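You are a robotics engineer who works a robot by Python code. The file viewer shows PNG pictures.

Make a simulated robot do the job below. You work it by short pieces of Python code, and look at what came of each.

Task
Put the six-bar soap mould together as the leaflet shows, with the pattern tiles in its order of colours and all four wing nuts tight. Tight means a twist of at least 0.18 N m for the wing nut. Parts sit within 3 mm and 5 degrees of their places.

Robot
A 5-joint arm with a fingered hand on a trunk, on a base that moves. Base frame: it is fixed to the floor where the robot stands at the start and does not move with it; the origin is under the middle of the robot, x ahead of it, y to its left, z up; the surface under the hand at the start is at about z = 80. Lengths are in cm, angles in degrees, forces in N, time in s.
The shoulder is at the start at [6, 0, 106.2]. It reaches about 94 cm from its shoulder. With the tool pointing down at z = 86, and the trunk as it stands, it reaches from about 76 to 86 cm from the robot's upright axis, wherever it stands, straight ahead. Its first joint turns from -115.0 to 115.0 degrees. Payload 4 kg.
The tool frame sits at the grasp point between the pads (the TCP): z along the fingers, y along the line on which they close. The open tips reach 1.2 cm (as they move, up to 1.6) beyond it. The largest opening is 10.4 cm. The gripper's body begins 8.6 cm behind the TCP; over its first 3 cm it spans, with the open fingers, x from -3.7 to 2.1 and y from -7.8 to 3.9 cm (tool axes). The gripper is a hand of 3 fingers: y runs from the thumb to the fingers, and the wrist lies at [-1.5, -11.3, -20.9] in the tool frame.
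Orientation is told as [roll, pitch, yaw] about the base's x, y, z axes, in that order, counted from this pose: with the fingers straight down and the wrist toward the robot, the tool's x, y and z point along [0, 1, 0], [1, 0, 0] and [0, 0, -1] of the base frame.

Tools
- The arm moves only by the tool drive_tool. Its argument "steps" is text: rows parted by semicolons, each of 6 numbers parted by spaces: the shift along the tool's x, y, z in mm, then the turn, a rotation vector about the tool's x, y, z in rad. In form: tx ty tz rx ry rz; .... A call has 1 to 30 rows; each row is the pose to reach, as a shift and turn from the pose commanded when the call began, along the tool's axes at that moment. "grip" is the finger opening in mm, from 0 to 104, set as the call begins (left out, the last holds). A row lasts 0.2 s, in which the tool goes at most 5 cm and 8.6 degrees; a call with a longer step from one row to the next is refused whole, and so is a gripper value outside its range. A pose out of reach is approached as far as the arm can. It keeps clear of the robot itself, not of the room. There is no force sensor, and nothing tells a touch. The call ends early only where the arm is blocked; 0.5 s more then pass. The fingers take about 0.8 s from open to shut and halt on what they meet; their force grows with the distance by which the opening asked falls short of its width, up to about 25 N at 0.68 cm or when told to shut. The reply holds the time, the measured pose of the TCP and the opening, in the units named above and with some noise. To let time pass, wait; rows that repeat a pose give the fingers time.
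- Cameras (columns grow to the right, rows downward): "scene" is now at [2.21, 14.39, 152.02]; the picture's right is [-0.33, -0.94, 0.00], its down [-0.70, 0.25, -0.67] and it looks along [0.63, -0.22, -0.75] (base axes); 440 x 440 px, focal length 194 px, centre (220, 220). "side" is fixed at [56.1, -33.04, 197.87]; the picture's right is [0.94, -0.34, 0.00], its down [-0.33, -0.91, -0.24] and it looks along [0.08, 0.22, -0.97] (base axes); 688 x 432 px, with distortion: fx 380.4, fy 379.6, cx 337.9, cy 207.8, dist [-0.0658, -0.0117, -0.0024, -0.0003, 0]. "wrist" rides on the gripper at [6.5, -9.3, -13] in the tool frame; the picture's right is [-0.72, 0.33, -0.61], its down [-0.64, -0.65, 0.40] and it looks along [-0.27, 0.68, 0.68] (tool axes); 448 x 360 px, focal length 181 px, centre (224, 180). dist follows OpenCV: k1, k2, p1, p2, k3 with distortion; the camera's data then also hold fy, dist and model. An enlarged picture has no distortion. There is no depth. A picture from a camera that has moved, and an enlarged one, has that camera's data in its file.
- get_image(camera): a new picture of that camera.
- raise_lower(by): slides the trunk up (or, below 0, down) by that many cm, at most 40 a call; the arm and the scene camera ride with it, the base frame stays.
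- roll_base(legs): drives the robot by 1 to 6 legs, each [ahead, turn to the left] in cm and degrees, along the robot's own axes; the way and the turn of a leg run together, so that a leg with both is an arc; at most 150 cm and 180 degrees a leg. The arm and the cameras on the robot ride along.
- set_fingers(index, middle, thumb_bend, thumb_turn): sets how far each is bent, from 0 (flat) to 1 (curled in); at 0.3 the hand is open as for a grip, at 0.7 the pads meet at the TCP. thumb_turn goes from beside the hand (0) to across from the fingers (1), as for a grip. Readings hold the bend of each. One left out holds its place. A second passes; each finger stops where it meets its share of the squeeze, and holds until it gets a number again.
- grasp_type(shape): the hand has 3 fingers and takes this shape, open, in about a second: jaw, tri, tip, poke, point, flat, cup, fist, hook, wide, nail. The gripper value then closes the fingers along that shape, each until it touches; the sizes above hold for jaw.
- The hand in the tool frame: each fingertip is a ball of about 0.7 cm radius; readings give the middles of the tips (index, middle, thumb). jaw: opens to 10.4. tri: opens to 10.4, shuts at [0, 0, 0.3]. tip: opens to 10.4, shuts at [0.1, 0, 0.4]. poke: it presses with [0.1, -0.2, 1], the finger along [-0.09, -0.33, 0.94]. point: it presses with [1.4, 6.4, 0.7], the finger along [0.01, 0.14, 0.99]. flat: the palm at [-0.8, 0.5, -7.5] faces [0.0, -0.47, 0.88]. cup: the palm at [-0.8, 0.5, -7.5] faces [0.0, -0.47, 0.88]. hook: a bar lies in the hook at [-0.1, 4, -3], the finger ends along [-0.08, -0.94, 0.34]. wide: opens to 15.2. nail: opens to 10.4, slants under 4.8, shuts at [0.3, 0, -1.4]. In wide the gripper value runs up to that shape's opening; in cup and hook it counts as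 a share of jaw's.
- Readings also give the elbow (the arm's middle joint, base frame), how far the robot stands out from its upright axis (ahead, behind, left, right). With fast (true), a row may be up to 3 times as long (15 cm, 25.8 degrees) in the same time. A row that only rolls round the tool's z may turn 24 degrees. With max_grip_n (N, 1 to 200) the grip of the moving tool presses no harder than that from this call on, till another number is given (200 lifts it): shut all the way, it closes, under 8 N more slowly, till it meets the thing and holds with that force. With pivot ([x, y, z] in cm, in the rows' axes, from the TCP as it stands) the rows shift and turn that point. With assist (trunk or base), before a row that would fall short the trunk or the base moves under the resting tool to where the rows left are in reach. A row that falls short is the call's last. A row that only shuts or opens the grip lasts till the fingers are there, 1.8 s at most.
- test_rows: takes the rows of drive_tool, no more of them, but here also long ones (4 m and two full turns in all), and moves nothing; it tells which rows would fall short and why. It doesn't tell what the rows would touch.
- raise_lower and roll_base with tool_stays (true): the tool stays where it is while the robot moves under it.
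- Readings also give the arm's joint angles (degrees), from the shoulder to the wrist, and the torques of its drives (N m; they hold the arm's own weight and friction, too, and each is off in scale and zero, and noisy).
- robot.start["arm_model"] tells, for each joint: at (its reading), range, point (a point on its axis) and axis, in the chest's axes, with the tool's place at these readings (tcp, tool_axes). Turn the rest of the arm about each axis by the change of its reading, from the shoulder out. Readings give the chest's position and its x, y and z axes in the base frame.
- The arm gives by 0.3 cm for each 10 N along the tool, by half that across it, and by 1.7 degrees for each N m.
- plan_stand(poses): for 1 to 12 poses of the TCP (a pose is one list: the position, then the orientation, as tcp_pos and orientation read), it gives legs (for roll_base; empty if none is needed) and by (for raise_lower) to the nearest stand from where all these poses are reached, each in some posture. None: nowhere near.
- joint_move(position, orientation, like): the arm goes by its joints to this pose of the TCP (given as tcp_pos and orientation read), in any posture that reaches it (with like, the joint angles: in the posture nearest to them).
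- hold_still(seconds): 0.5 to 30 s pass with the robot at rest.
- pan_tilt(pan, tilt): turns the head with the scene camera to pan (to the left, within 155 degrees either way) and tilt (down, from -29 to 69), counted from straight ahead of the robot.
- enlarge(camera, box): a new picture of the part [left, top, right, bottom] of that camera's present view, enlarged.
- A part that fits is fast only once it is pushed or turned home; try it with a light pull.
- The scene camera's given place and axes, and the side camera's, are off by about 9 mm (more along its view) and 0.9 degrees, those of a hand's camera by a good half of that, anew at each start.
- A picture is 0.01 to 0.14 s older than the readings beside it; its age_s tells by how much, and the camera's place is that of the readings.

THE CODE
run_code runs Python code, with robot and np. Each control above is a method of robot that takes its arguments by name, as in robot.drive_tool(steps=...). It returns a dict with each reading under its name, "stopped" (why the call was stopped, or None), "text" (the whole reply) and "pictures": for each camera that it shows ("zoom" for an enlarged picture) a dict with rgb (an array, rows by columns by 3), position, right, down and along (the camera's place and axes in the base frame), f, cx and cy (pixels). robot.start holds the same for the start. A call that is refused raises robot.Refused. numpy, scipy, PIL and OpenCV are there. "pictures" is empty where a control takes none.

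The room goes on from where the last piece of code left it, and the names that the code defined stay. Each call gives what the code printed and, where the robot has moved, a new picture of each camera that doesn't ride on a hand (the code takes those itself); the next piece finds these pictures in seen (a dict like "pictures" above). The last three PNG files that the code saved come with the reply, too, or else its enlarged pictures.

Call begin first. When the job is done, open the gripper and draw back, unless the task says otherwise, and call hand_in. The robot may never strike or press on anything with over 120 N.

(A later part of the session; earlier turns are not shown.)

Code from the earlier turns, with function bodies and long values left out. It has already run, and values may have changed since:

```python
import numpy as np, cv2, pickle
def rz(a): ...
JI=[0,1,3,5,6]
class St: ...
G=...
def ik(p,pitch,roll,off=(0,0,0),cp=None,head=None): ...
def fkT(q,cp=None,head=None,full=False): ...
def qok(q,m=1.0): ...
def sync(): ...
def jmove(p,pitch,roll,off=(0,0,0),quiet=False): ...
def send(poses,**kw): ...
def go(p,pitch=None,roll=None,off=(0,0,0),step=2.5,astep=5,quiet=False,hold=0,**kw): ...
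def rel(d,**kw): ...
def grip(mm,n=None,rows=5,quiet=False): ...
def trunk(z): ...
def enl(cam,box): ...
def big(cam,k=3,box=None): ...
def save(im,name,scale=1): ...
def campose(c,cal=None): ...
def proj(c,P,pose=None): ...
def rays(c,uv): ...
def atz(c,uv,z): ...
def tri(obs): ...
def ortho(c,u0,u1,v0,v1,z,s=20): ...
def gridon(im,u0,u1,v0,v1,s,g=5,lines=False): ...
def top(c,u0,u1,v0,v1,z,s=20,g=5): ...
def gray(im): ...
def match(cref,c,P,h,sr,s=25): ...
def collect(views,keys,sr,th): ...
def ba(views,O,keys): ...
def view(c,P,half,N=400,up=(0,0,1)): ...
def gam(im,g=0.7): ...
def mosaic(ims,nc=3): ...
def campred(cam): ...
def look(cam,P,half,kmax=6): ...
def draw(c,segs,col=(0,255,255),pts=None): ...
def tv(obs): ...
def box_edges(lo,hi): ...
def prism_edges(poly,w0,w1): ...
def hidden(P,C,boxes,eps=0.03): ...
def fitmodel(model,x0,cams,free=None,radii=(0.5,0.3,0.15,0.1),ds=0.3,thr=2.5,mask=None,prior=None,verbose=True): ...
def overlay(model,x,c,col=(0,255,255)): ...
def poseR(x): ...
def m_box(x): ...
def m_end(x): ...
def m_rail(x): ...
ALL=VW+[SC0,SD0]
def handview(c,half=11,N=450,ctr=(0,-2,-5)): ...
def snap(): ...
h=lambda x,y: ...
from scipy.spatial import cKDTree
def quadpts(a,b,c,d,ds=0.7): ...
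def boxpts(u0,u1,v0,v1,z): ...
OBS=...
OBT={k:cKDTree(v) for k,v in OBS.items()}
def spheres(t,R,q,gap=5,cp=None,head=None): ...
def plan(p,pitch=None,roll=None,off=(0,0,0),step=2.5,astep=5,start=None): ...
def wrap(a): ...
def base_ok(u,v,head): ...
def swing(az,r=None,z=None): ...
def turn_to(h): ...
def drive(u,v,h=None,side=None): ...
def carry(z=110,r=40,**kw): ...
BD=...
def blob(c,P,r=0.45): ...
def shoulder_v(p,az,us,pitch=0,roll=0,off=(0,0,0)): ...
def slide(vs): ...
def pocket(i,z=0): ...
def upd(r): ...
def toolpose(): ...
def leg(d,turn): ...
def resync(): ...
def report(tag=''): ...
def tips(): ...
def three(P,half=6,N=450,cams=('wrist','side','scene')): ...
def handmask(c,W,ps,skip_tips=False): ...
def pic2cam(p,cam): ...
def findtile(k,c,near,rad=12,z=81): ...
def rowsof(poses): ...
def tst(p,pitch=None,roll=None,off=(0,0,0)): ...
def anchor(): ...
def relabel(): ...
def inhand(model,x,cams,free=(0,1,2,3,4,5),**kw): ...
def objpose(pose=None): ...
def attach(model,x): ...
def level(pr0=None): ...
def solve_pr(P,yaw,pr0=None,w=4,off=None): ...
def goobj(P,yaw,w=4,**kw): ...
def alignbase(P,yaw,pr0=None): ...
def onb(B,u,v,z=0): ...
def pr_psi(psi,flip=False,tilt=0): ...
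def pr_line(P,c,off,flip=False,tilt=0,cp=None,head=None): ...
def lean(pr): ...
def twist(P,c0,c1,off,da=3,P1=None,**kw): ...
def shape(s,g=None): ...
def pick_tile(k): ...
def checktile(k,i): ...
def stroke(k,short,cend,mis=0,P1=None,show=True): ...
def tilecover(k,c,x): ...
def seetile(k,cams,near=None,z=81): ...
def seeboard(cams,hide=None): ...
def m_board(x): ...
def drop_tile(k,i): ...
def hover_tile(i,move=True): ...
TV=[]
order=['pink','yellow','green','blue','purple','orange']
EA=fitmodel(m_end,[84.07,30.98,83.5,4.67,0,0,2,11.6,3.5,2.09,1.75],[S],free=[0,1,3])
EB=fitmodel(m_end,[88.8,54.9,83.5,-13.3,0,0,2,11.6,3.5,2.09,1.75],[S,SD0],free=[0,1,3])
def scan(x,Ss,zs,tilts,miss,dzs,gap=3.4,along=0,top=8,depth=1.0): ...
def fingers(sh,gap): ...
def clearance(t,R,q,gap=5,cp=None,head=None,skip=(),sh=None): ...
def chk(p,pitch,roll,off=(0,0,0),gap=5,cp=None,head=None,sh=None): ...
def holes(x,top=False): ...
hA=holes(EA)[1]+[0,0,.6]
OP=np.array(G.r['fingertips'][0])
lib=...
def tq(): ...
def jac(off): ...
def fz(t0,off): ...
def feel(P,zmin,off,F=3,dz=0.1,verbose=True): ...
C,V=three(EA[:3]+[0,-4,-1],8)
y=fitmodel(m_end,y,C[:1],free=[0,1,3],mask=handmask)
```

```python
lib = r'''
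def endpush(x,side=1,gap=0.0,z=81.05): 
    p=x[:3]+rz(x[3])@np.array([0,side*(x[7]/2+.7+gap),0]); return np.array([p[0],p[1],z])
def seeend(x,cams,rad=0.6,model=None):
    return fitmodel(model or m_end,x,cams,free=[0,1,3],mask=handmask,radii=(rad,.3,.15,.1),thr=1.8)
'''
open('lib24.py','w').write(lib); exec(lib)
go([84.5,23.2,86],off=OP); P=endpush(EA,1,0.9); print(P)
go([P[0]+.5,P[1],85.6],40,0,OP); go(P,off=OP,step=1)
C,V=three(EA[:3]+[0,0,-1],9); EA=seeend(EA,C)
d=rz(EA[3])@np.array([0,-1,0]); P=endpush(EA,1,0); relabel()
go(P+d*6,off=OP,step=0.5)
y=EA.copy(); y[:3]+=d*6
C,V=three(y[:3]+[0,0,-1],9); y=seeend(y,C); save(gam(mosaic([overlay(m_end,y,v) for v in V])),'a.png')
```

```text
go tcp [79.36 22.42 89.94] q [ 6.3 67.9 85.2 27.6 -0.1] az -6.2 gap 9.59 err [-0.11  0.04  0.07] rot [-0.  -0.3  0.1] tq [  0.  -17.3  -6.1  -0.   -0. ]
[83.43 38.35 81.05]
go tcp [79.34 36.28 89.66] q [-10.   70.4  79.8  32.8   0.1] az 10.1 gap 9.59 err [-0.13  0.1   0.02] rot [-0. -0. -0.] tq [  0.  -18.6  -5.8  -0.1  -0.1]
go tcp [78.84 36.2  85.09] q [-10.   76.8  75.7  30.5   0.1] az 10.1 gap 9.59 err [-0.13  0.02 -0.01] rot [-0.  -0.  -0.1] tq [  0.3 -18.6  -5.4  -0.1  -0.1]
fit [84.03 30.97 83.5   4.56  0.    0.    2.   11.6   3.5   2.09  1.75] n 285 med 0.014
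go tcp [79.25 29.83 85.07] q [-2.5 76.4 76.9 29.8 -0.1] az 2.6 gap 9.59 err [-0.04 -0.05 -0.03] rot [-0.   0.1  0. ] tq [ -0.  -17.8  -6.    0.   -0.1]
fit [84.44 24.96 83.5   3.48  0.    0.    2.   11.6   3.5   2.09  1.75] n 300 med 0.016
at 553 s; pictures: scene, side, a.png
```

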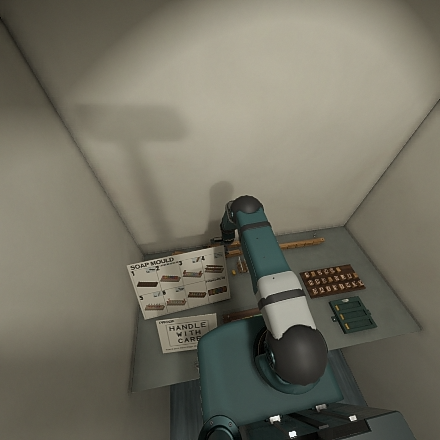

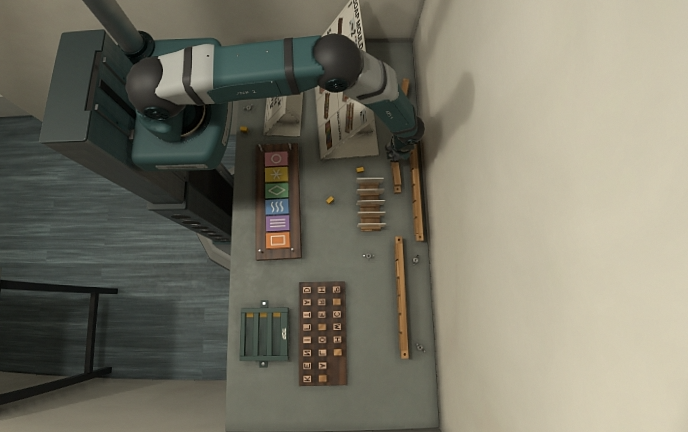

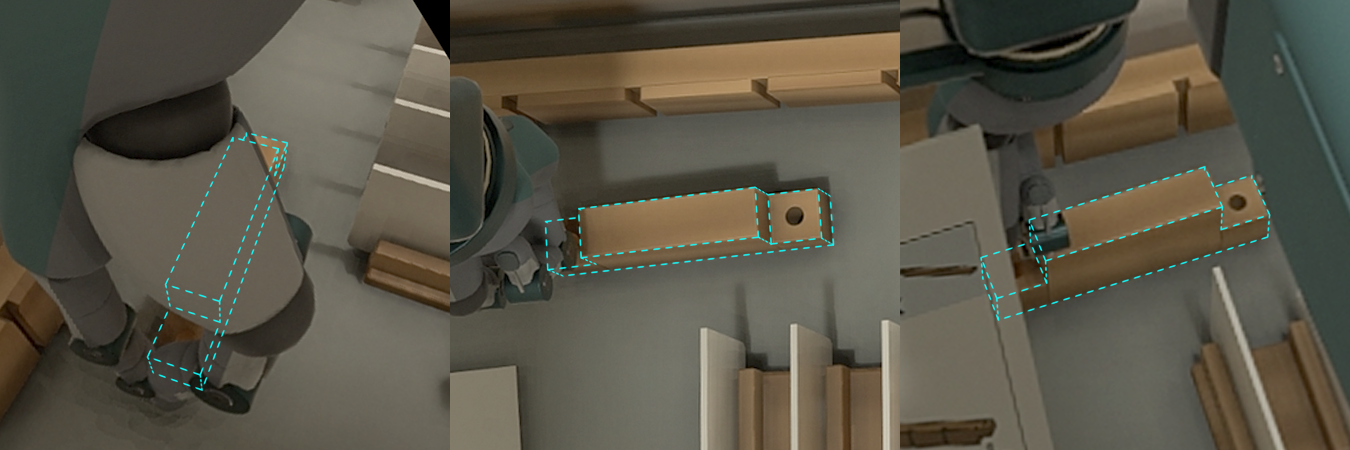

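```python
lib = r'''
def pushto(x,ulane,vend,pitch=None,ds=3.5,L=12.,lam=7.,maxth=14,cams=('side',)):
    x=x.copy()
    while x[1]>vend+.3:
        s=min(ds,x[1]-vend); th=x[3]
        front=x[:3]+rz(th)@np.array([0,-5.8,0]); thd=np.clip(np.degrees((ulane-front[0])/12),-maxth,maxth)
        de=th+np.clip(L*(th-thd)/lam,-18,18)
        P=G.cmd[0]+G.cmd[1]@OP; P[2]=81.05; d=rz(de)@np.array([0,-s,0])
        go(P+d,pitch,0,OP,step=0.5,quiet=True)
        dth=(th-de)*s/L; front+=rz(th+dth/2)@np.array([0,-s*np.cos(np.radians(th-de)),0]); x[3]=th+dth; x[:3]=front+rz(x[3])@np.array([0,5.8,0])
        C=[look(c,x[:3],9) for c in cams]; y=seeend(x,C); assert np.hypot(*(y-x)[:2])<.8; x=y
        print('   finger off centre %.2f'%((tips()[0]-x[:3])@rz(x[3]))[0])
    return x,C
'''
open('lib25.py','w').write(lib); exec(lib)
EA,C=pushto(y,85.3,12.2)
save(gam(overlay(m_end,EA,view(C[0],EA[:3],9,450))['rgb']),'b.png')
P=G.cmd[0]+G.cmd[1]@OP; go(P+[0,1,0],off=OP,quiet=True); go([85.6,22,85.8],off=OP,quiet=True)
PB=endpush(EB,1,0.9); print(PB)
for pi in (26,30,34):
    for dz in (0,4.6): chk(PB+[0,0,dz],pi,0,OP,1)
```

```text
fit [84.53 21.5  83.5   0.65  0.    0.    2.   11.6   3.5   2.09  1.75] n 159 med 0.007
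   finger off centre -0.01
fit [84.28 17.96 83.5   0.99  0.    0.    2.   11.6   3.5   2.09  1.75] n 157 med 0.009
   finger off centre -0.12
fit [84.04 14.41 83.5   0.37  0.    0.    2.   11.6   3.5   2.09  1.75] n 156 med 0.011
   finger off centre -0.09
fit [83.83 12.18 83.5   1.47  0.    0.    2.   11.6   3.5   2.09  1.75] n 158 med 0.010
   finger off centre -0.07
[90.49 61.72 81.05]
q [-28.5  93.   39.1  36.9   0. ] ok az 28.6 {'leaflet': 3.8, 'back': 0.9}
q [-28.5  84.2  49.   35.8   0. ] ok az 28.6 {'leaflet': 4.8, 'back': 0.9}
q [-28.5 100.1  23.4  49.5   0. ] ok az 28.6 {'leaflet': 3.4, 'back': 0.1}
q [-28.5  88.4  39.2  45.4   0. ] ok az 28.6 {'leaflet': 6.0, 'back': 0.1}
out of reach
q [-28.5  97.   21.   59.    0. ] ok az 28.6 {'back': -0.6}
at 561 s; pictures: scene, side, b.png
```

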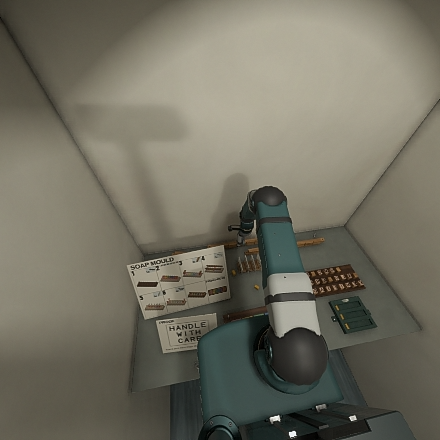

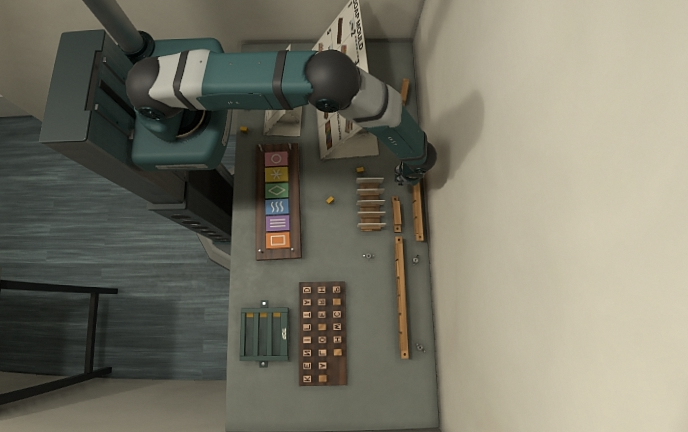

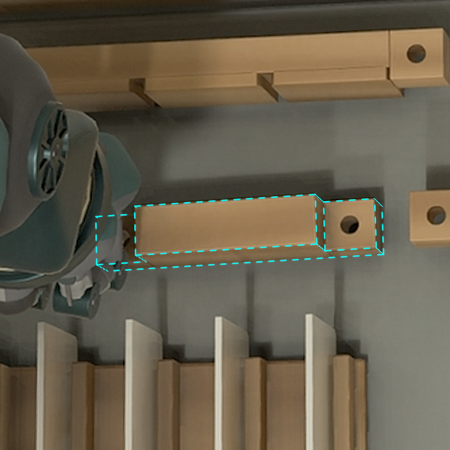

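```python
for pi in (20,23):
    for dz in (0,4.6): chk(PB+[0,0,dz],pi,0,OP,1)
go([86.3,42,85.6],38,0,OP); go([88.5,54,85.4],27,0,OP); go([PB[0],PB[1],85.0],23,0,OP)
S=look('side',EB[:3],9); EB=seeend(EB,[S]); PB=endpush(EB,1,0.9)
relabel(); go(PB,off=OP,step=1)
C,V=three(EB[:3]+[0,2,-1],9,cams=('wrist','side')); save(gam(mosaic([overlay(m_end,EB,v) for v in V],2)),'a.png')
```

```text
q [-28.5  88.2  51.6  23.2   0. ] ok az 28.6 {'leaflet': 2.7, 'back': 1.7}
q [-28.5  80.4  59.5  23.1   0. ] ok az 28.6 {'leaflet': 3.3, 'back': 1.7}
q [-28.5  90.1  46.1  29.8   0. ] ok az 28.6 {'leaflet': 3.5, 'back': 1.3}
q [-28.5  82.   54.7  29.3   0. ] ok az 28.6 {'leaflet': 4.0, 'back': 1.3}
go tcp [81.7  39.47 89.57] q [-13.   72.9  73.5  34.6   0. ] az 13.1 gap 9.59 err [-0.13 -0.08  0.09] rot [ 0.  -0.  -0.1] tq [  0.3 -19.2  -6.2  -0.1  -0. ]
go tcp [84.02 50.46 88.38] q [-23.1  76.   68.   26.1   0. ] az 23.2 gap 9.59 err [ 0.09 -0.08  0.11] rot [-0.   0.1 -0.1] tq [  0.2 -19.4  -6.7  -0.3  -0. ]
go tcp [86.08 57.73 87.59] q [-28.4  83.1  53.4  29.7   0.1] az 28.5 gap 9.59 err [-0.01 -0.05  0.12] rot [-0.1  0.2 -0.2] tq [ -0.1 -20.4  -7.8  -0.3  -0. ]
fit [ 88.83  54.52  83.5  -12.99   0.     0.     2.    11.6    3.5    2.09   1.75] n 176 med 0.019
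go tcp [86.14 57.77 83.43] q [-28.4  90.7  45.1  30.3   0.2] az 28.5 gap 9.59 err [ 0.05 -0.01 -0.09] rot [-0.   0.1 -0.3] tq [ -0.2 -20.2  -8.3  -0.4   0. ]
at 568 s; pictures: scene, side, a.png
```

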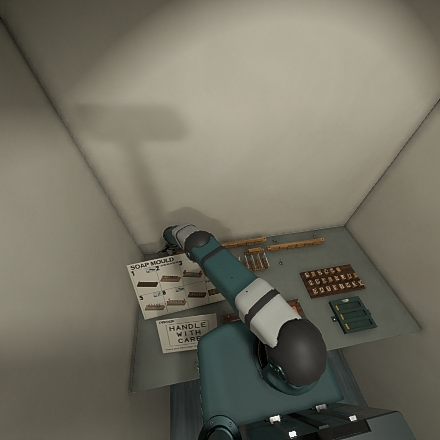

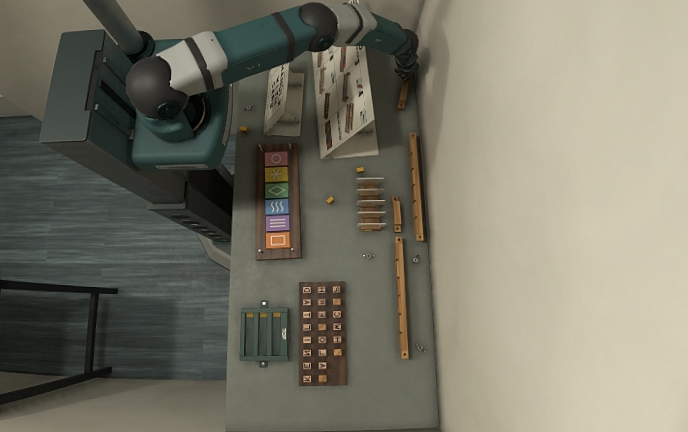

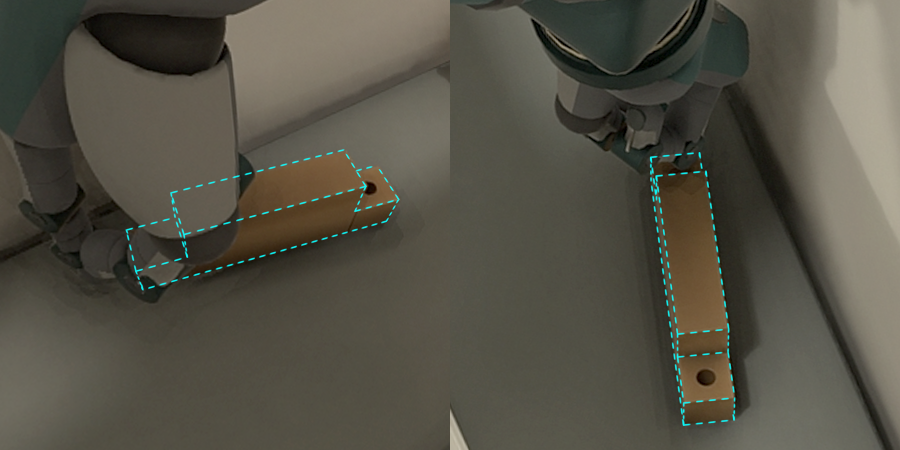

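```python
P=endpush(EB,1,0); go(P,off=OP,step=.4,quiet=True)
y,C=pushto(EB,85.6,47.5,pitch=26,L=16,lam=8)
y,C=pushto(y,85.6,44,pitch=31,L=16,lam=8)
y,C=pushto(y,85.6,37,pitch=38,L=16,lam=8)
save(gam(overlay(m_end,y,view(C[0],y[:3],12,450))['rgb']),'b.png')
```

```text
fit [ 87.98  51.25  83.5  -10.6    0.     0.     2.    11.6    3.5    2.09   1.75] n 155 med 0.023
   finger off centre -0.03
fit [87.24 47.93 83.5  -6.96  0.    0.    2.   11.6   3.5   2.09  1.75] n 153 med 0.016
   finger off centre -0.12
fit [87.18 47.55 83.5  -6.72  0.    0.    2.   11.6   3.5   2.09  1.75] n 150 med 0.018
   finger off centre -0.09
fit [86.71 44.05 83.5  -4.37  0.    0.    2.   11.6   3.5   2.09  1.75] n 156 med 0.016
   finger off centre -0.02
fit [86.45 40.57 83.5  -3.55  0.    0.    2.   11.6   3.5   2.09  1.75] n 165 med 0.017
   finger off centre -0.15
fit [86.18 37.12 83.5  -2.34  0.    0.    2.   11.6   3.5   2.09  1.75] n 165 med 0.015
   finger off centre -0.05
at 579 s; pictures: scene, side, b.png
```

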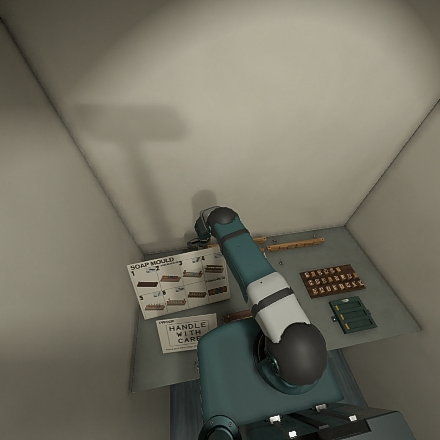

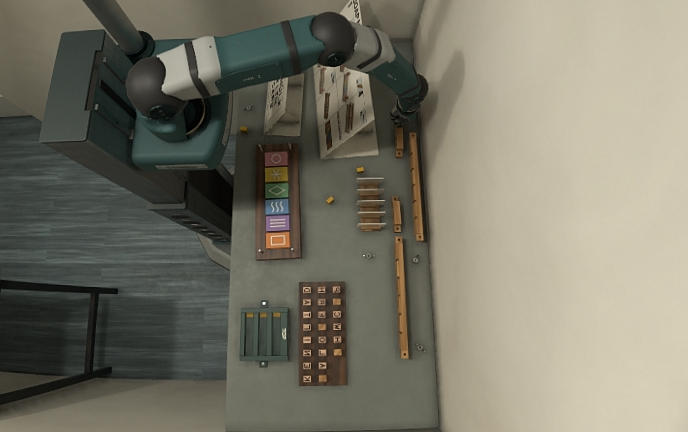

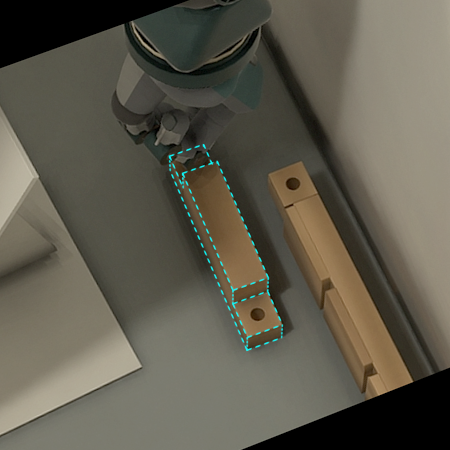

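```python
EB,C=pushto(y,85.6,25.0,pitch=38,L=16,lam=8)
P=G.cmd[0]+G.cmd[1]@OP; go(P+[0,1,0],off=OP,quiet=True); go([85.8,32,85.6],off=OP,quiet=True); go([85.5,15,88],off=OP,quiet=True); go([82,8,98],20,0,OP)
shape('tip',36)
S=look('side',[85,18,82],14); EA=seeend(EA,[S]); EB=seeend(EB,[S])
OT2=np.array([0.03,-0.1,0.35])
P=EA[:3]+[0,0,-.8]; pi,ro,psi=pr_line(P,EA[3],OT2); print(psi); chk(P,pi,ro,OT2,3.4)
for tl in (5,8):
    pi,ro,psi=pr_line(P,EA[3],OT2,False,tl); chk(P,pi,ro,OT2,3.4)
```

```text
fit [85.98 33.52 83.5  -1.61  0.    0.    2.   11.6   3.5   2.09  1.75] n 164 med 0.011
   finger off centre 0.01
fit [85.86 30.1  83.5  -1.53  0.    0.    2.   11.6   3.5   2.09  1.75] n 154 med 0.008
   finger off centre 0.01
fit [85.71 26.51 83.5  -0.89  0.    0.    2.   11.6   3.5   2.09  1.75] n 155 med 0.007
   finger off centre 0.03
fit [85.65 25.06 83.5  -0.96  0.    0.    2.   11.6   3.5   2.09  1.75] n 154 med 0.008
   finger off centre 0.05
go tcp [ 76.11   8.99 100.1 ] q [ 22.7  46.5 110.2   6.3   0.1] az -22.6 gap 9.59 err [ 0.05 -0.02 -0.07] rot [ 0.  -0.  -0.1] tq [  0.3 -14.7  -5.9  -0.3  -0. ]
fit [83.84 12.18 83.5   1.53  0.    0.    2.   11.6   3.5   2.09  1.75] n 70 med 0.017
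fit [85.66 25.04 83.5  -0.94  0.    0.    2.   11.6   3.5   2.09  1.75] n 158 med 0.013
16.413507796479223
q [ 15.   76.6  94.9 -30.4 -20.7] ok az -14.9 {'rack': -0.1, 'back': 5.3}
q [ 15.   75.9  92.2 -21.8 -20.6] ok az -14.9 {'rack': 0.2, 'back': 5.0}
q [ 15.   75.8  90.2 -16.5 -20.5] ok az -14.9 {'rack': 0.3, 'back': 4.8}
at 595 s; pictures: scene, side, 792_zoom.png, 794_zoom.png, 801_zoom.png
```

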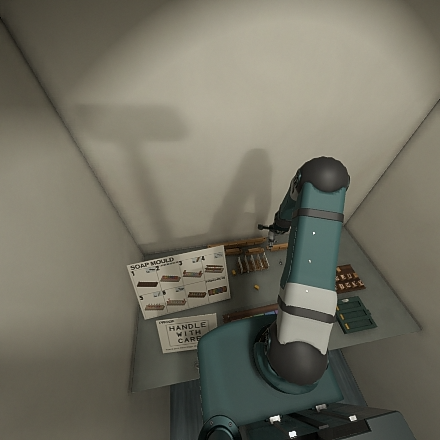

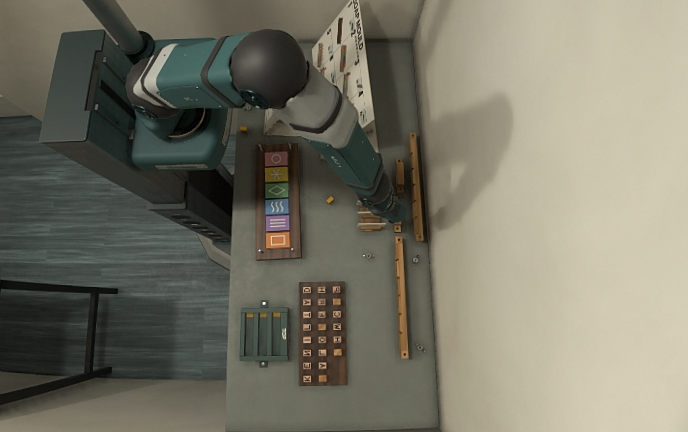

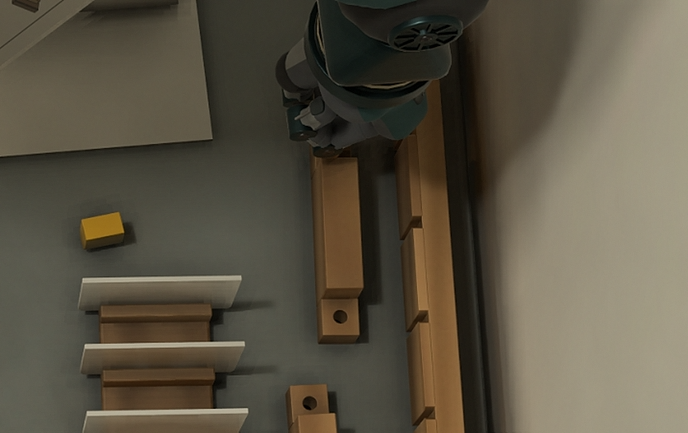

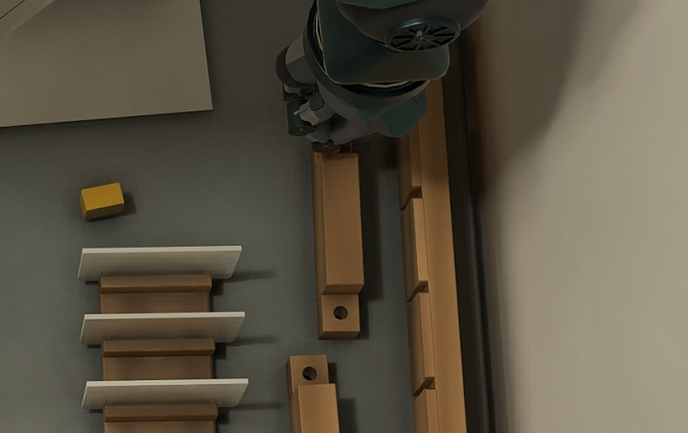

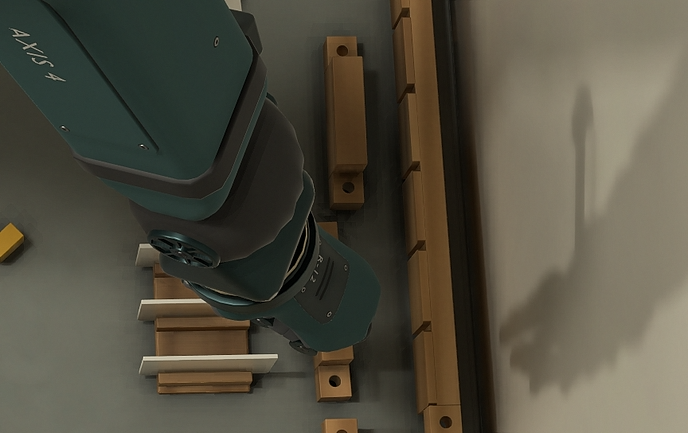

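```python
DV=[fitmodel(m_box,[75.73,v,85.8,-0.2,0,0,8.5,0.3,5.4],ALL,free=[0,1,2,3,6],radii=(0.25,0.15,0.1)) for v in (22.9,19.3,15.7,12.1,8.5)]
def divpts(x): 
    c=[x[:3]+rz(x[3])@np.array(p) for p in[(-4.25,0,0),(4.25,0,0),(4.25,0,-5.4),(-4.25,0,-5.4)]]
    return np.vstack([quadpts(*c,ds=.3)+[0,s,0] for s in(-.15,.15)])
def setrack(L):
    OBS['rack']=np.vstack([boxpts(72.7,78.8,6.8,24.5,81.6)]+[divpts(x) for x in L]); OBT['rack']=cKDTree(OBS['rack'])
setrack(DV)
for al in (0.5,0.8,1.1):
    P=EA[:3]+[0.1,al,-.8]; pi,ro,psi=pr_line(P,EA[3],OT2); chk(P,pi,ro,OT2,3.0); chk(P+[0,0,1],pi,ro,OT2,3.0)
```

```text
fit [75.69 22.89 85.65 -2.26  0.    0.    8.3   0.3   5.4 ] n 1045 med 0.049
fit [75.84 19.43 85.72 -0.16  0.    0.    8.62  0.3   5.4 ] n 943 med 0.042
fit [75.67 15.55 86.22  0.07  0.    0.    8.32  0.3   5.4 ] n 1038 med 0.044
fit [75.69 12.   86.2   0.71  0.    0.    8.38  0.3   5.4 ] n 1169 med 0.053
fit [75.63  8.33 85.83 -0.16  0.    0.    8.29  0.3   5.4 ] n 1295 med 0.028
q [ 14.5  76.6  94.9 -30.2 -20.1] ok az -14.4 {'rack': 0.5, 'back': 5.3}
q [ 14.5  74.9  96.3 -30.  -20.1] ok az -14.4 {'rack': 0.5, 'back': 5.3}
q [ 14.2  76.5  95.  -30.2 -19.7] ok az -14.1 {'rack': 0.7, 'back': 5.3}
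q [ 14.2  74.9  96.4 -30.  -19.7] ok az -14.1 {'rack': 0.7, 'back': 5.3}
q [ 14.   76.5  95.1 -30.3 -19.4] ok az -13.8 {'rack': 0.9, 'back': 5.3}
q [ 14.   74.9  96.6 -30.  -19.4] ok az -13.8 {'rack': 0.9, 'back': 5.3}
at 595 s; pictures: none, as the robot has not moved
```

```python
DV=[np.array([75.73,22.87-3.6*i,85.8,-0.2,0,0,8.48,0.3,5.4]) for i in range(5)]; setrack(DV)
grip(31,quiet=True)
P=EA[:3]+[0.05,0.9,-.8]; pi,ro,psi=pr_line(P,EA[3],OT2)
go(P+[0,0,8],pi,ro,OT2); relabel(); go(P+[0,0,2.4],pi,ro,OT2)
W=look('wrist',EA[:3],8); y=seeend(EA,[W]); print(tips(),G.r['finger_gap'])
relabel(); P[0]+=y[0]-EA[0]; go(P,pi,ro,OT2,step=.6)
W1=look('wrist',EA[:3],8)
grip(0,10); attach(m_end,y)
rel([0,0,1.5],step=.5)
W=look('wrist',objpose()[:3],8); y=inhand(m_end,objpose(),[W],free=[0,1,3,5],radii=(0.35,0.2,0.1),thr=1.5)
save(gam(mosaic([view(W1,EA[:3]-[0,0,1],8,550),overlay(m_end,y,view(W,y[:3]-[0,0,1],8,550))],2)),'a.png')
```

```text
go tcp [83.99 13.06 90.98] q [ 14.2  63.7 104.7 -26.9 -19.4] az -14.1 gap 2.93 err [ 0.01 -0.06 -0.06] rot [ 0.2  0.1 -0.2] tq [ -0.1 -16.3  -4.   -0.7   0. ]
go tcp [83.95 13.16 85.38] q [ 14.1  72.7  98.2 -29.3 -19.3] az -14.0 gap 2.93 err [-0.04  0.04 -0.07] rot [ 0.3  0.2 -0.2] tq [  0.  -17.2  -3.6  -0.7  -0. ]
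fit [83.87 12.11 83.5   1.56  0.    0.    2.   11.6   3.5   2.09  1.75] n 135 med 0.010
[[86.24 13.3  84.95]
 [83.61 13.22 90.09]
 [81.7  13.09 85.12]] 2.93
go tcp [84.06 13.15 83.12] q [ 14.1  76.4  94.9 -29.7 -19.3] az -14.0 gap 2.93 err [0.04 0.03 0.07] rot [ 0.3  0.2 -0.2] tq [  0.  -17.2  -4.1  -0.7  -0. ]
grip 1.29 [0.65, 0.99, 0.63, 1.0] [[0.11, 1.27, 0.46], [-0.84, -0.31, -5.6], [0.0, -1.64, 0.33]]
go tcp [84.09 13.17 84.58] q [ 14.1  74.   97.  -29.5 -19.3] az -14.0 gap 1.29 err [0.07 0.05 0.03] rot [ 0.2  0.1 -0.2] tq [  0.1 -17.1  -3.9  -0.6  -0. ]
fit [83.98 12.2  84.96  2.39  0.    1.12  2.   11.6   3.5   2.09  1.75] n 126 med 0.009
in hand [-1.02 -0.14 -0.18]
at 604 s; pictures: scene, side, a.png
```

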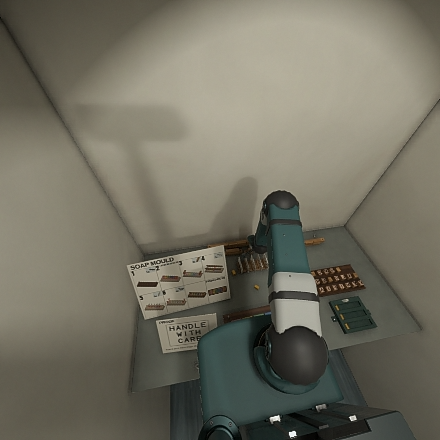

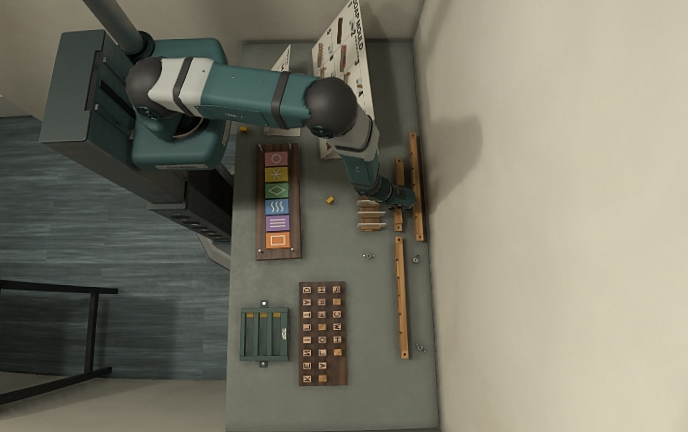

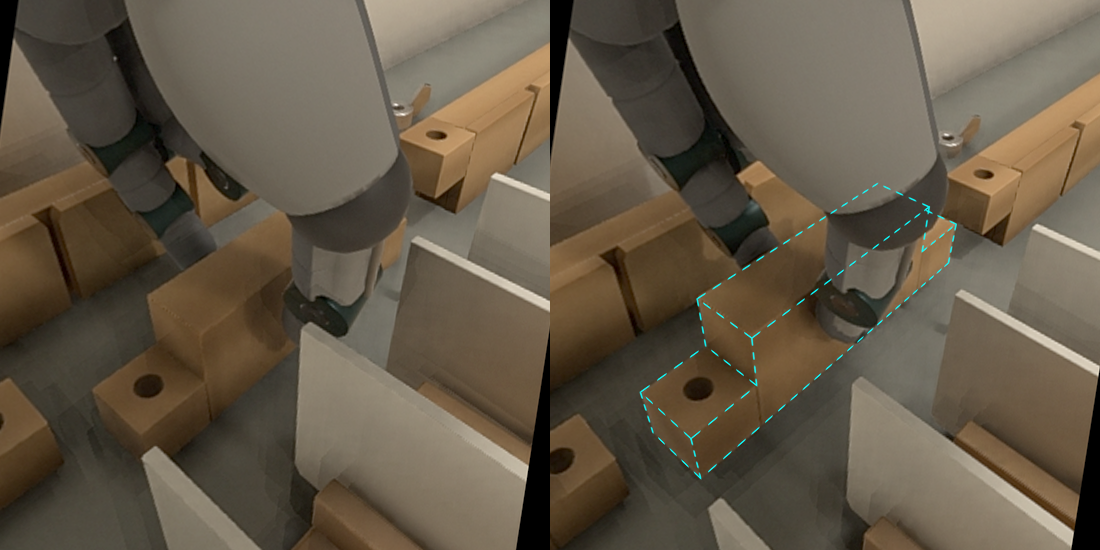

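```python
rel([0,0,8],step=1.5)
F=np.array([63,2.5,82.7])
go(F+[0,0,9.5],off=OT2,step=2)
W=look('wrist',objpose()[:3],8); y=inhand(m_end,objpose(),[W],free=[0,1,3,5],radii=(0.5,0.25,0.1),thr=1.5)
relabel(); go(F+[0,0,1],off=OT2,step=1.5)
z,f=feel(F+[0,0,.3],F[2]-.2,OT2,F=1.5)
grip(0,4)
F[2]=z+.03; az=ik(F,0,0,OT2)[3]; c0=np.degrees(np.arctan2(G.cmd[1][1,1],G.cmd[1][0,1])); print(az,c0)
twist(F,c0,az-37,OT2,da=2)
grip(34); rel([0,0,6])
R_=G.cmd[1]; cy=np.degrees(np.arctan2(R_[1,1],R_[0,1])); y=np.array([*(F+rz(cy)@np.array([0,-.95,0]))[:2],83.5,cy,0,0,2,11.6,3.5,2.09,1.75])
C,V=three(y[:3]-[0,0,1],8,550,cams=('wrist','side')); EA=seeend(y,C); save(gam(mosaic([overlay(m_end,EA,v) for v in V],2)),'a.png')
```

```text
go tcp [84.05 13.1  92.55] q [ 14.2  61.1 106.4 -26.  -19.3] az -14.1 gap 1.29 err [ 0.03 -0.02  0.01] rot [ 0.2  0.1 -0.3] tq [  0.1 -16.3  -4.7  -0.6   0. ]
go tcp [63.16  2.64 92.51] q [ 36.7  57.9 132.4 -48.7 -19.4] az -36.6 gap 1.3 err [ 0.05  0.14 -0.04] rot [ 0.3  0.1 -0. ] tq [  0.2 -13.   -0.6  -0.7  -0. ]
fit [ 62.63   1.85  92.89 -23.52   0.13   2.76   2.    11.6    3.5    2.09   1.75] n 132 med 0.011
in hand [-0.99 -0.21 -0.18]
go tcp [63.21  2.41 84.04] q [ 36.9  73.4 121.2 -53.  -19.6] az -36.8 gap 1.29 err [ 0.1  -0.1  -0.01] rot [ 0.2  0.2 -0.1] tq [ -0.  -14.5   0.3  -0.7  -0. ]
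[(82.9, 0.3, 0.01), (82.8, 0.2, 0.11), (82.7, 0.5, -0.03), (82.6, 1.8, 0.07)]
grip 1.35 [0.64, 0.99, 0.63, 1.0] [[0.01, 1.3, 0.55], [-0.78, -0.3, -5.72], [0.09, -1.81, 0.27]]
-38.7192632609882 -21.172248358624923
twist tcp [62.79  2.26 83.  ] q [ 42.2  83.3 120.2 -70.1  44.1] az -42.1 gap 1.23 err [-0.03 -0.09  0.08] rot [-0.1 -0.1 -0.1] tq [  0.3 -13.1   1.4  -0.9   0. ]
grip 3.29 [0.56, 0.93, 0.58, 1.0] [[-0.02, 2.41, 0.44], [-0.76, -0.32, -4.7], [0.12, -2.65, 0.4]]
go tcp [62.75  2.3  89.02] q [ 42.2  72.8 129.7 -69.   44. ] az -42.1 gap 3.29 err [-0.07 -0.05  0.1 ] rot [-0.1 -0.  -0.1] tq [ -0.2 -13.4   1.1  -0.8   0. ]
fit [ 62.     2.31  83.5  -72.51   0.     0.     2.    11.6    3.5    2.09   1.75] n 188 med 0.026
at 623 s; pictures: scene, side, a.png
```

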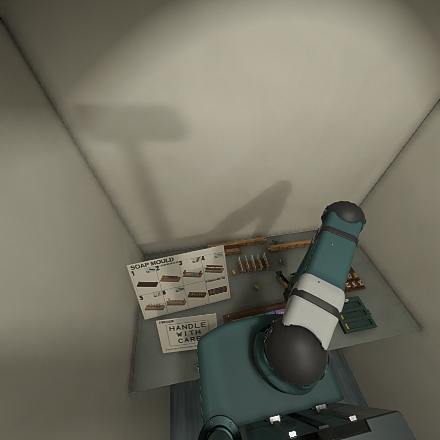

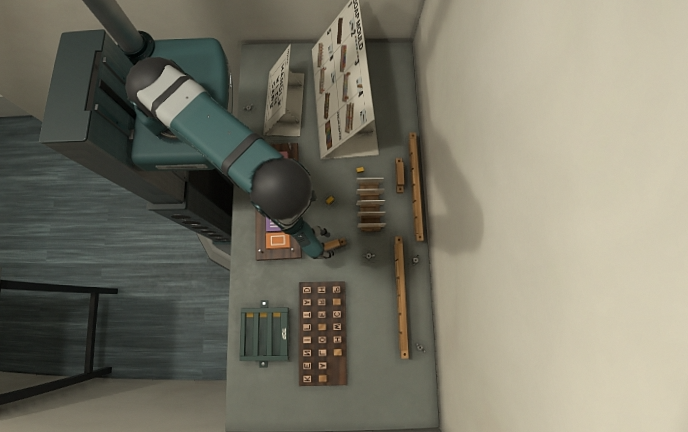

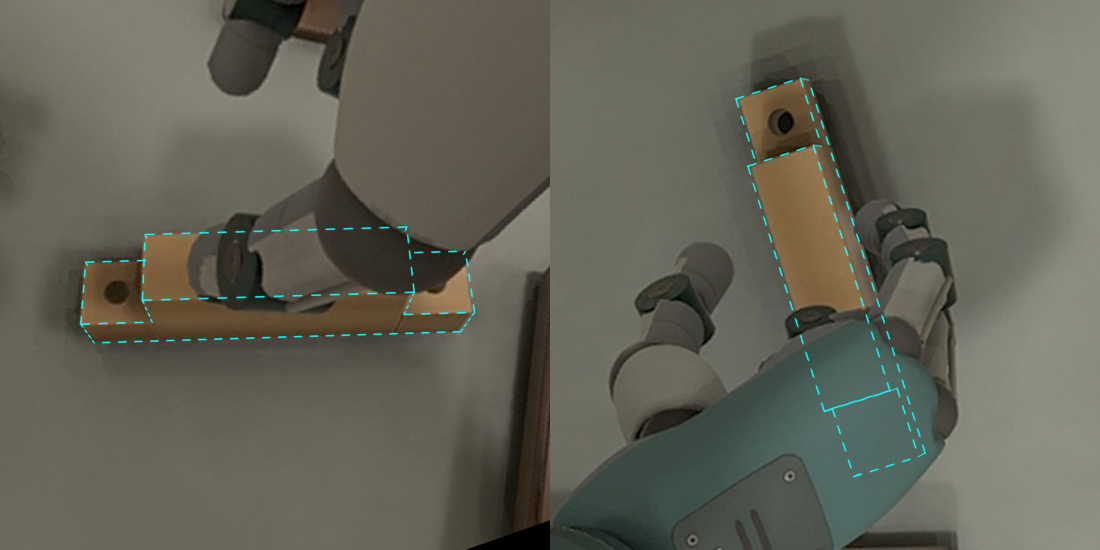

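```python
lib = r'''
OW=np.array([-0.15,-0.12,0.36])
def pick_wall(x,model=m_end,depth=1.1,along=0,force=15,gap=36,tilt=0,flip=False,hover=7):
    shape('jaw',gap); P=x[:3]+rz(x[3])@np.array([0,along,-depth]); c=x[3]
    pi,ro,psi=pr_line(P,c,OW,flip,tilt); print('psi %.1f lean %.1f'%(psi,lean((pi,ro))))
    go(P+[0,0,hover],pi,ro,OW,quiet=True); relabel(); go(P+[0,0,depth+1.3],pi,ro,OW,quiet=True)
    W=look('wrist',x[:3],10); y=seeend(x,[W],model=model); assert np.hypot(*(y-x)[:2])<.5
    P=y[:3]+rz(y[3])@np.array([0,along,-depth]); pi,ro,psi=pr_line(P,y[3],OW,flip,tilt); relabel()
    go(P,pi,ro,OW,step=.7); grip(0,force); attach(model,y)
    rel([0,0,1.5],step=.5,quiet=True)
def seeheld(cams=('wrist','side'),half=8,N=550,free=(0,1,2,3,4,5),prior=None):
    y0=objpose(); m=G.om[0]; C=[look(c,y0[:3]-[0,0,1],half*1.15) for c in cams]
    y=inhand(m,y0,C,free=list(free),radii=(0.35,0.2,0.1),thr=1.5,prior=prior or [.5,.5,.15,3,2,2]+[1]*(len(y0)-6))
    return gam(mosaic([overlay(m,y,view(c,y[:3]-[0,0,1],half,N)) for c in C],len(C)))
'''
open('lib26.py','w').write(lib); exec(lib)
pick_wall(EA)
save(seeheld(),'a.png')
pi,ro,ry_=level(); az=wrap(BD[3]-90-ry_); print(pi,ro,az)
TR=onb(BD,0,-16.78,3.5)
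for us in (18,22,26): print(us,shoulder_v(TR,az,us,pi,ro,G.obj[0]))
```

```text
psi -29.8 lean 25.6
fit [ 61.95   2.22  83.5  -72.64   0.     0.     2.    11.6    3.5    2.09   1.75] n 87 med 0.009
go tcp [61.99  2.06 82.82] q [ 42.9  81.8 120.7 -66.5  38.5] az -42.8 gap 3.5 err [ 0.02 -0.03  0.03] rot [-0.1 -0.1  0.1] tq [  0.3 -13.4   1.2  -0.8  -0.1]
grip 1.45 [0.64, 0.65, 0.64, 1.0] [[0.52, 1.4, 0.33], [-1.16, 1.42, 0.38], [0.02, -1.44, 0.27]]
fit [ 62.02   2.07  85.08 -74.03   3.34  -0.44   2.    11.6    3.5    2.09   1.75] n 184 med 0.014
in hand [ 0.37  0.02 -0.61]
-10.085014018736315 36.56834037832106 -58.150105032477
18 40.986600762961345
22 34.54778788814502
26 28.10897501332868
at 633 s; pictures: scene, side, a.png
```

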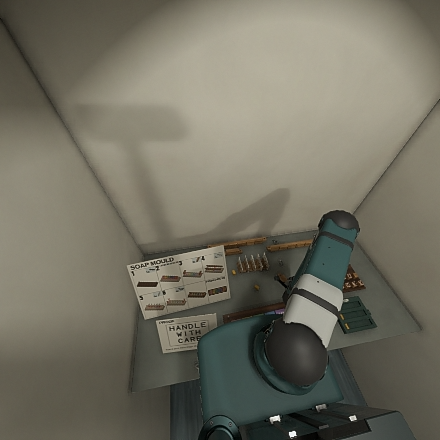

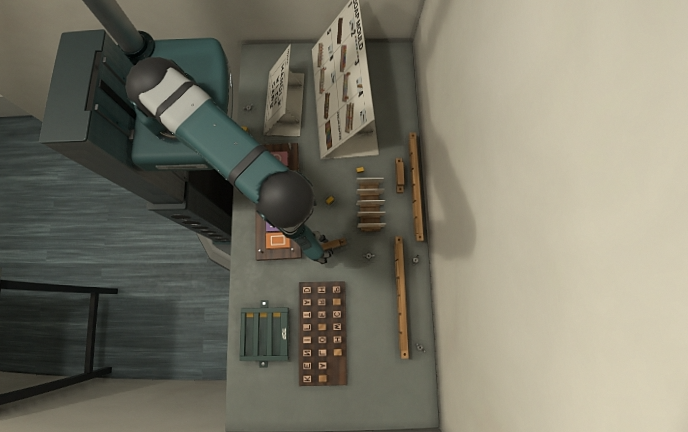

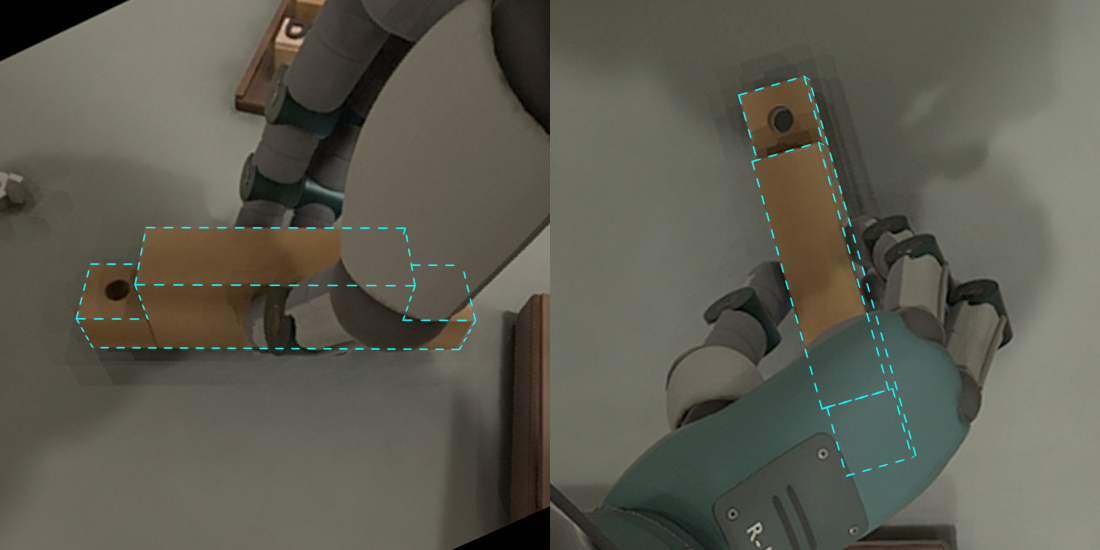

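```python
rel([0,0,10],step=2); go([70,2,104])
drive(14,26); drive(14,37.8,0); anchor()
go([57,0,100]); goobj(TR+[0,0,9],BD[3]-90); relabel()
goobj(TR+[0,0,5.9],BD[3]-90)
save(seeheld(),'a.png'); print(objpose()[:6],TR,level())
```

```text
go tcp [61.92  2.1  94.41] q [ 42.9  60.6 137.5 -62.   38.5] az -42.8 gap 1.36 err [-0.05  0.01  0.12] rot [-0.   0.   0.1] tq [ -0.2 -12.6   0.2  -0.9  -0. ]
go tcp [ 70.05   1.93 104.19] q [ 36.1  40.3 136.1 -40.3  38.4] az -36.0 gap 1.4 err [ 0.05 -0.07  0.19] rot [-0.   0.   0.1] tq [ -0.2 -12.4  -3.4  -0.7  -0. ]
base [ 13.87  26.03 133.96] head 0.3 shoulder [ 19.87  26.06 133.96]
base [ 14.11  37.67 134.02] head -0.4 shoulder [ 20.11  37.63 134.02]
go tcp [ 57.01  -0.04 100.09] q [ 48.9  50.4 120.6 -34.6  39.3] az -49.3 gap 1.42 err [ 0.01 -0.04  0.09] rot [0.1 0.1 0. ] tq [  0.5 -15.   -3.9  -0.9  -0. ]
pitch,roll -10.1 36.5 orientation error [-0.01  0.02 -0.  ]
go tcp [46.8   0.71 93.87] q [ 57.9  61.7 127.7 -56.7  36.5] az -58.3 gap 1.42 err [-0.09 -0.05  0.06] rot [-0.2 -0.1 -0.1] tq [  0.3 -14.1  -1.4  -0.8  -0.1]
pitch,roll -10.1 36.5 orientation error [-0.01  0.02 -0.  ]
go tcp [46.92  0.83 90.71] q [ 57.7  67.4 123.8 -58.4  36.6] az -58.1 gap 1.42 err [0.02 0.07 0.  ] rot [-0.1 -0.1  0. ] tq [  0.1 -14.3  -1.3  -0.8  -0. ]
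fit [ 47.06   0.97  91.47 -87.93  -2.62   0.48   2.    11.6    3.5    2.09   1.75] n 204 med 0.015
in hand [ 0.47 -0.08 -0.63]
[ 47.06   0.97  91.47 -87.93  -2.62   0.48] [46.96  0.79 85.52] (np.float64(-7.73549204629978), np.float64(37.851045419026036), np.float64(-30.705385651936027))
at 666 s; pictures: scene, side, a.png
```

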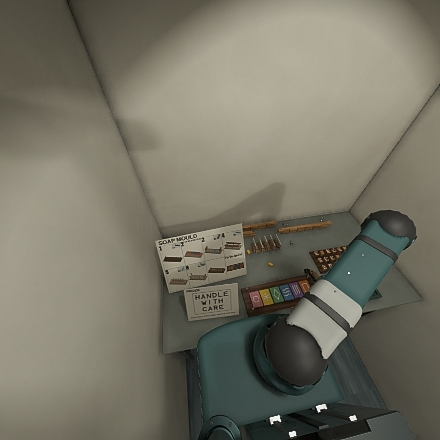

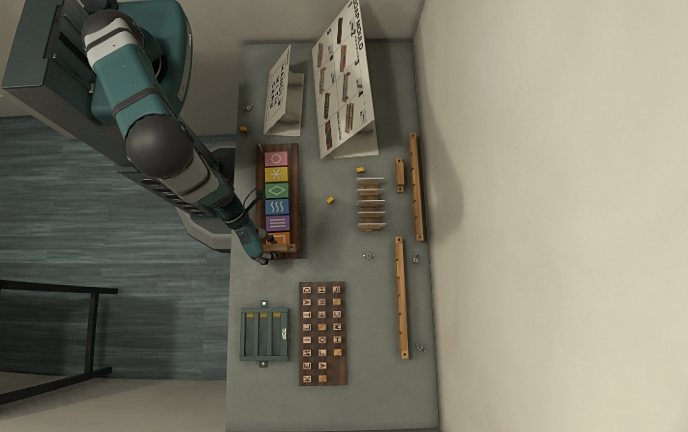

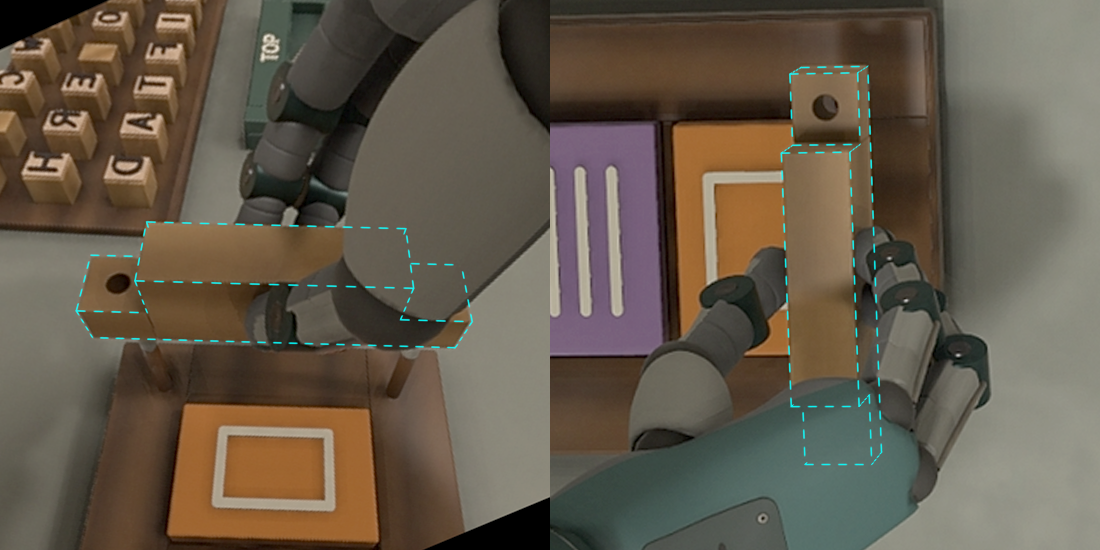

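```python
lib = r'''
RODS=[onb(BD,a*4.75,b*16.78,4.92) for a,b in[(-1,1),(1,1),(-1,-1),(1,-1)]]
WORLD={}   # name -> (model, x)
def world_model(C):
    E=[];B=[]
    Rb=rz(BD[3]); loc=lambda P:(np.asarray(P)-BD[:3])@Rb
    for k,(m,x) in WORLD.items():
        e,b,R,t=m(x); E+=[(loc(R@a+t),loc(R@c+t)) for a,c in e]
        for lo,hi in b:
            c=loc(np.array([R@np.array(lo)+t,R@np.array(hi)+t])); B.append((c.min(0)+.02,c.max(0)-.02))
    for P in RODS:
        d=P-C; n=np.array([-d[1],d[0],0]); n*=0.3/np.linalg.norm(n)
        for s in(-1,1): E.append((loc(P+s*n-[0,0,.15]),loc(P+s*n-[0,0,1.35])))
    return E,B
def m_tiletop(x):
    lo=np.array([-x[6]/2,-x[7]/2,-x[8]]);hi=np.array([x[6]/2,x[7]/2,0])
    return [e for e in box_edges(lo,hi) if e[0][2]==0 and e[1][2]==0],[(lo,hi)],poseR(x),x[:3]
def occl(hide):
    def mk(c,W,ps):
        ok=handmask(c,W,ps)
        for m,x in hide:
            _,B,R,t=m(x); B=[(np.array(lo)-.25,np.array(hi)+.25) for lo,hi in B]
            ok&=~hidden((W-t)@R,R.T@(ps[0]-t),B)
        return ok
    return mk
def tie(c,hide=(),sp=.08,sr=.08):
    """correct this picture's camera pose by the parts already on the board"""
    c.pop('fix',None); C,Rc=campose(c); E,B=world_model(C); x0=np.r_[BD[:3],BD[3],0,0]
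    x=fitmodel(lambda x:(E,B,poseR(x),x[:3]),x0,[c],radii=(0.2,0.12,0.08),thr=1.5,mask=occl(hide),prior=np.array([sp,sp,sp,sr,sr,sr])*.6,verbose=False,ds=.25)
    D=poseR(x0)@poseR(x).T; f=lambda p:x0[:3]+D@(p-x[:3])
    c['fix']=(f(C),D@Rc); c['corr']=(f,D); print(' tie',c['cam'],np.round(x0-x,2)); return c
def measure(cams=('wrist','side','scene'),half=8,N=460,prior=None,free=(0,1,2,3,4,5)):
    """true pose of the held part; shifts my idea of the tool so that it agrees"""
    y0=objpose(); m=G.om[0]; C=[]
    for cn in cams:
        c=big('wrist',2.6,G.wbox) if cn=='wrist' else look(cn,y0[:3]-[0,0,3],half*1.4)
        C.append(c if cn=='side' else tie(c,[(m,y0)]))
    y=fitmodel(m,y0,C,free=list(free),mask=handmask,radii=(0.3,0.18,0.1,0.07),thr=1.5,prior=prior or [.5,.5,.15,3,2,2]+[1]*(len(y0)-6),ds=.2)
    attach(m,y); relabel(); G.C=C
    return gam(mosaic([overlay(m,y,view(c,y[:3]-[0,0,2],half,N)) for c in C],len(C)))
G.wbox=(20,50,360,360)
def holeerr(y,zloc):
    out=[]
    for s in(1,-1):
        h=y[:3]+poseR(y)@np.array([0,s*(16.78 if y[7]>20 else 4.75),zloc]); r=min(RODS,key=lambda r:np.hypot(*(r-h)[:2])); out.append(np.round(h-r,2))
    return np.array(out)
'''
open('lib27.py','w').write(lib); exec(lib)
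for i,k in enumerate(order):
    y=fitmodel(m_tiletop,[*pocket(i,0.8),BD[3],0,0,7.27,4.76,0.8],TV,free=[0,1,3],thr=1.2,radii=(0.2,0.12,0.08),mask=handmask,verbose=False); WORLD[k]=(m_tiletop,y)
upd(robot.pan_tilt(pan=-35,tilt=62))
save(measure(),'a.png'); print(holeerr(objpose(),-3.5))
```

```text
tie wrist [ 0.05 -0.   -0.03  0.06  0.   -0.  ]
 tie scene [ 0.02  0.09  0.02 -0.14  0.52 -0.38]
fit [ 47.1    0.98  91.39 -87.96  -2.49   0.51   2.    11.6    3.5    2.09   1.75] n 360 med 0.016
[[0.18 0.05 1.  ]
 [0.18 0.02 0.91]]
at 667 s; pictures: scene, side, a.png
```

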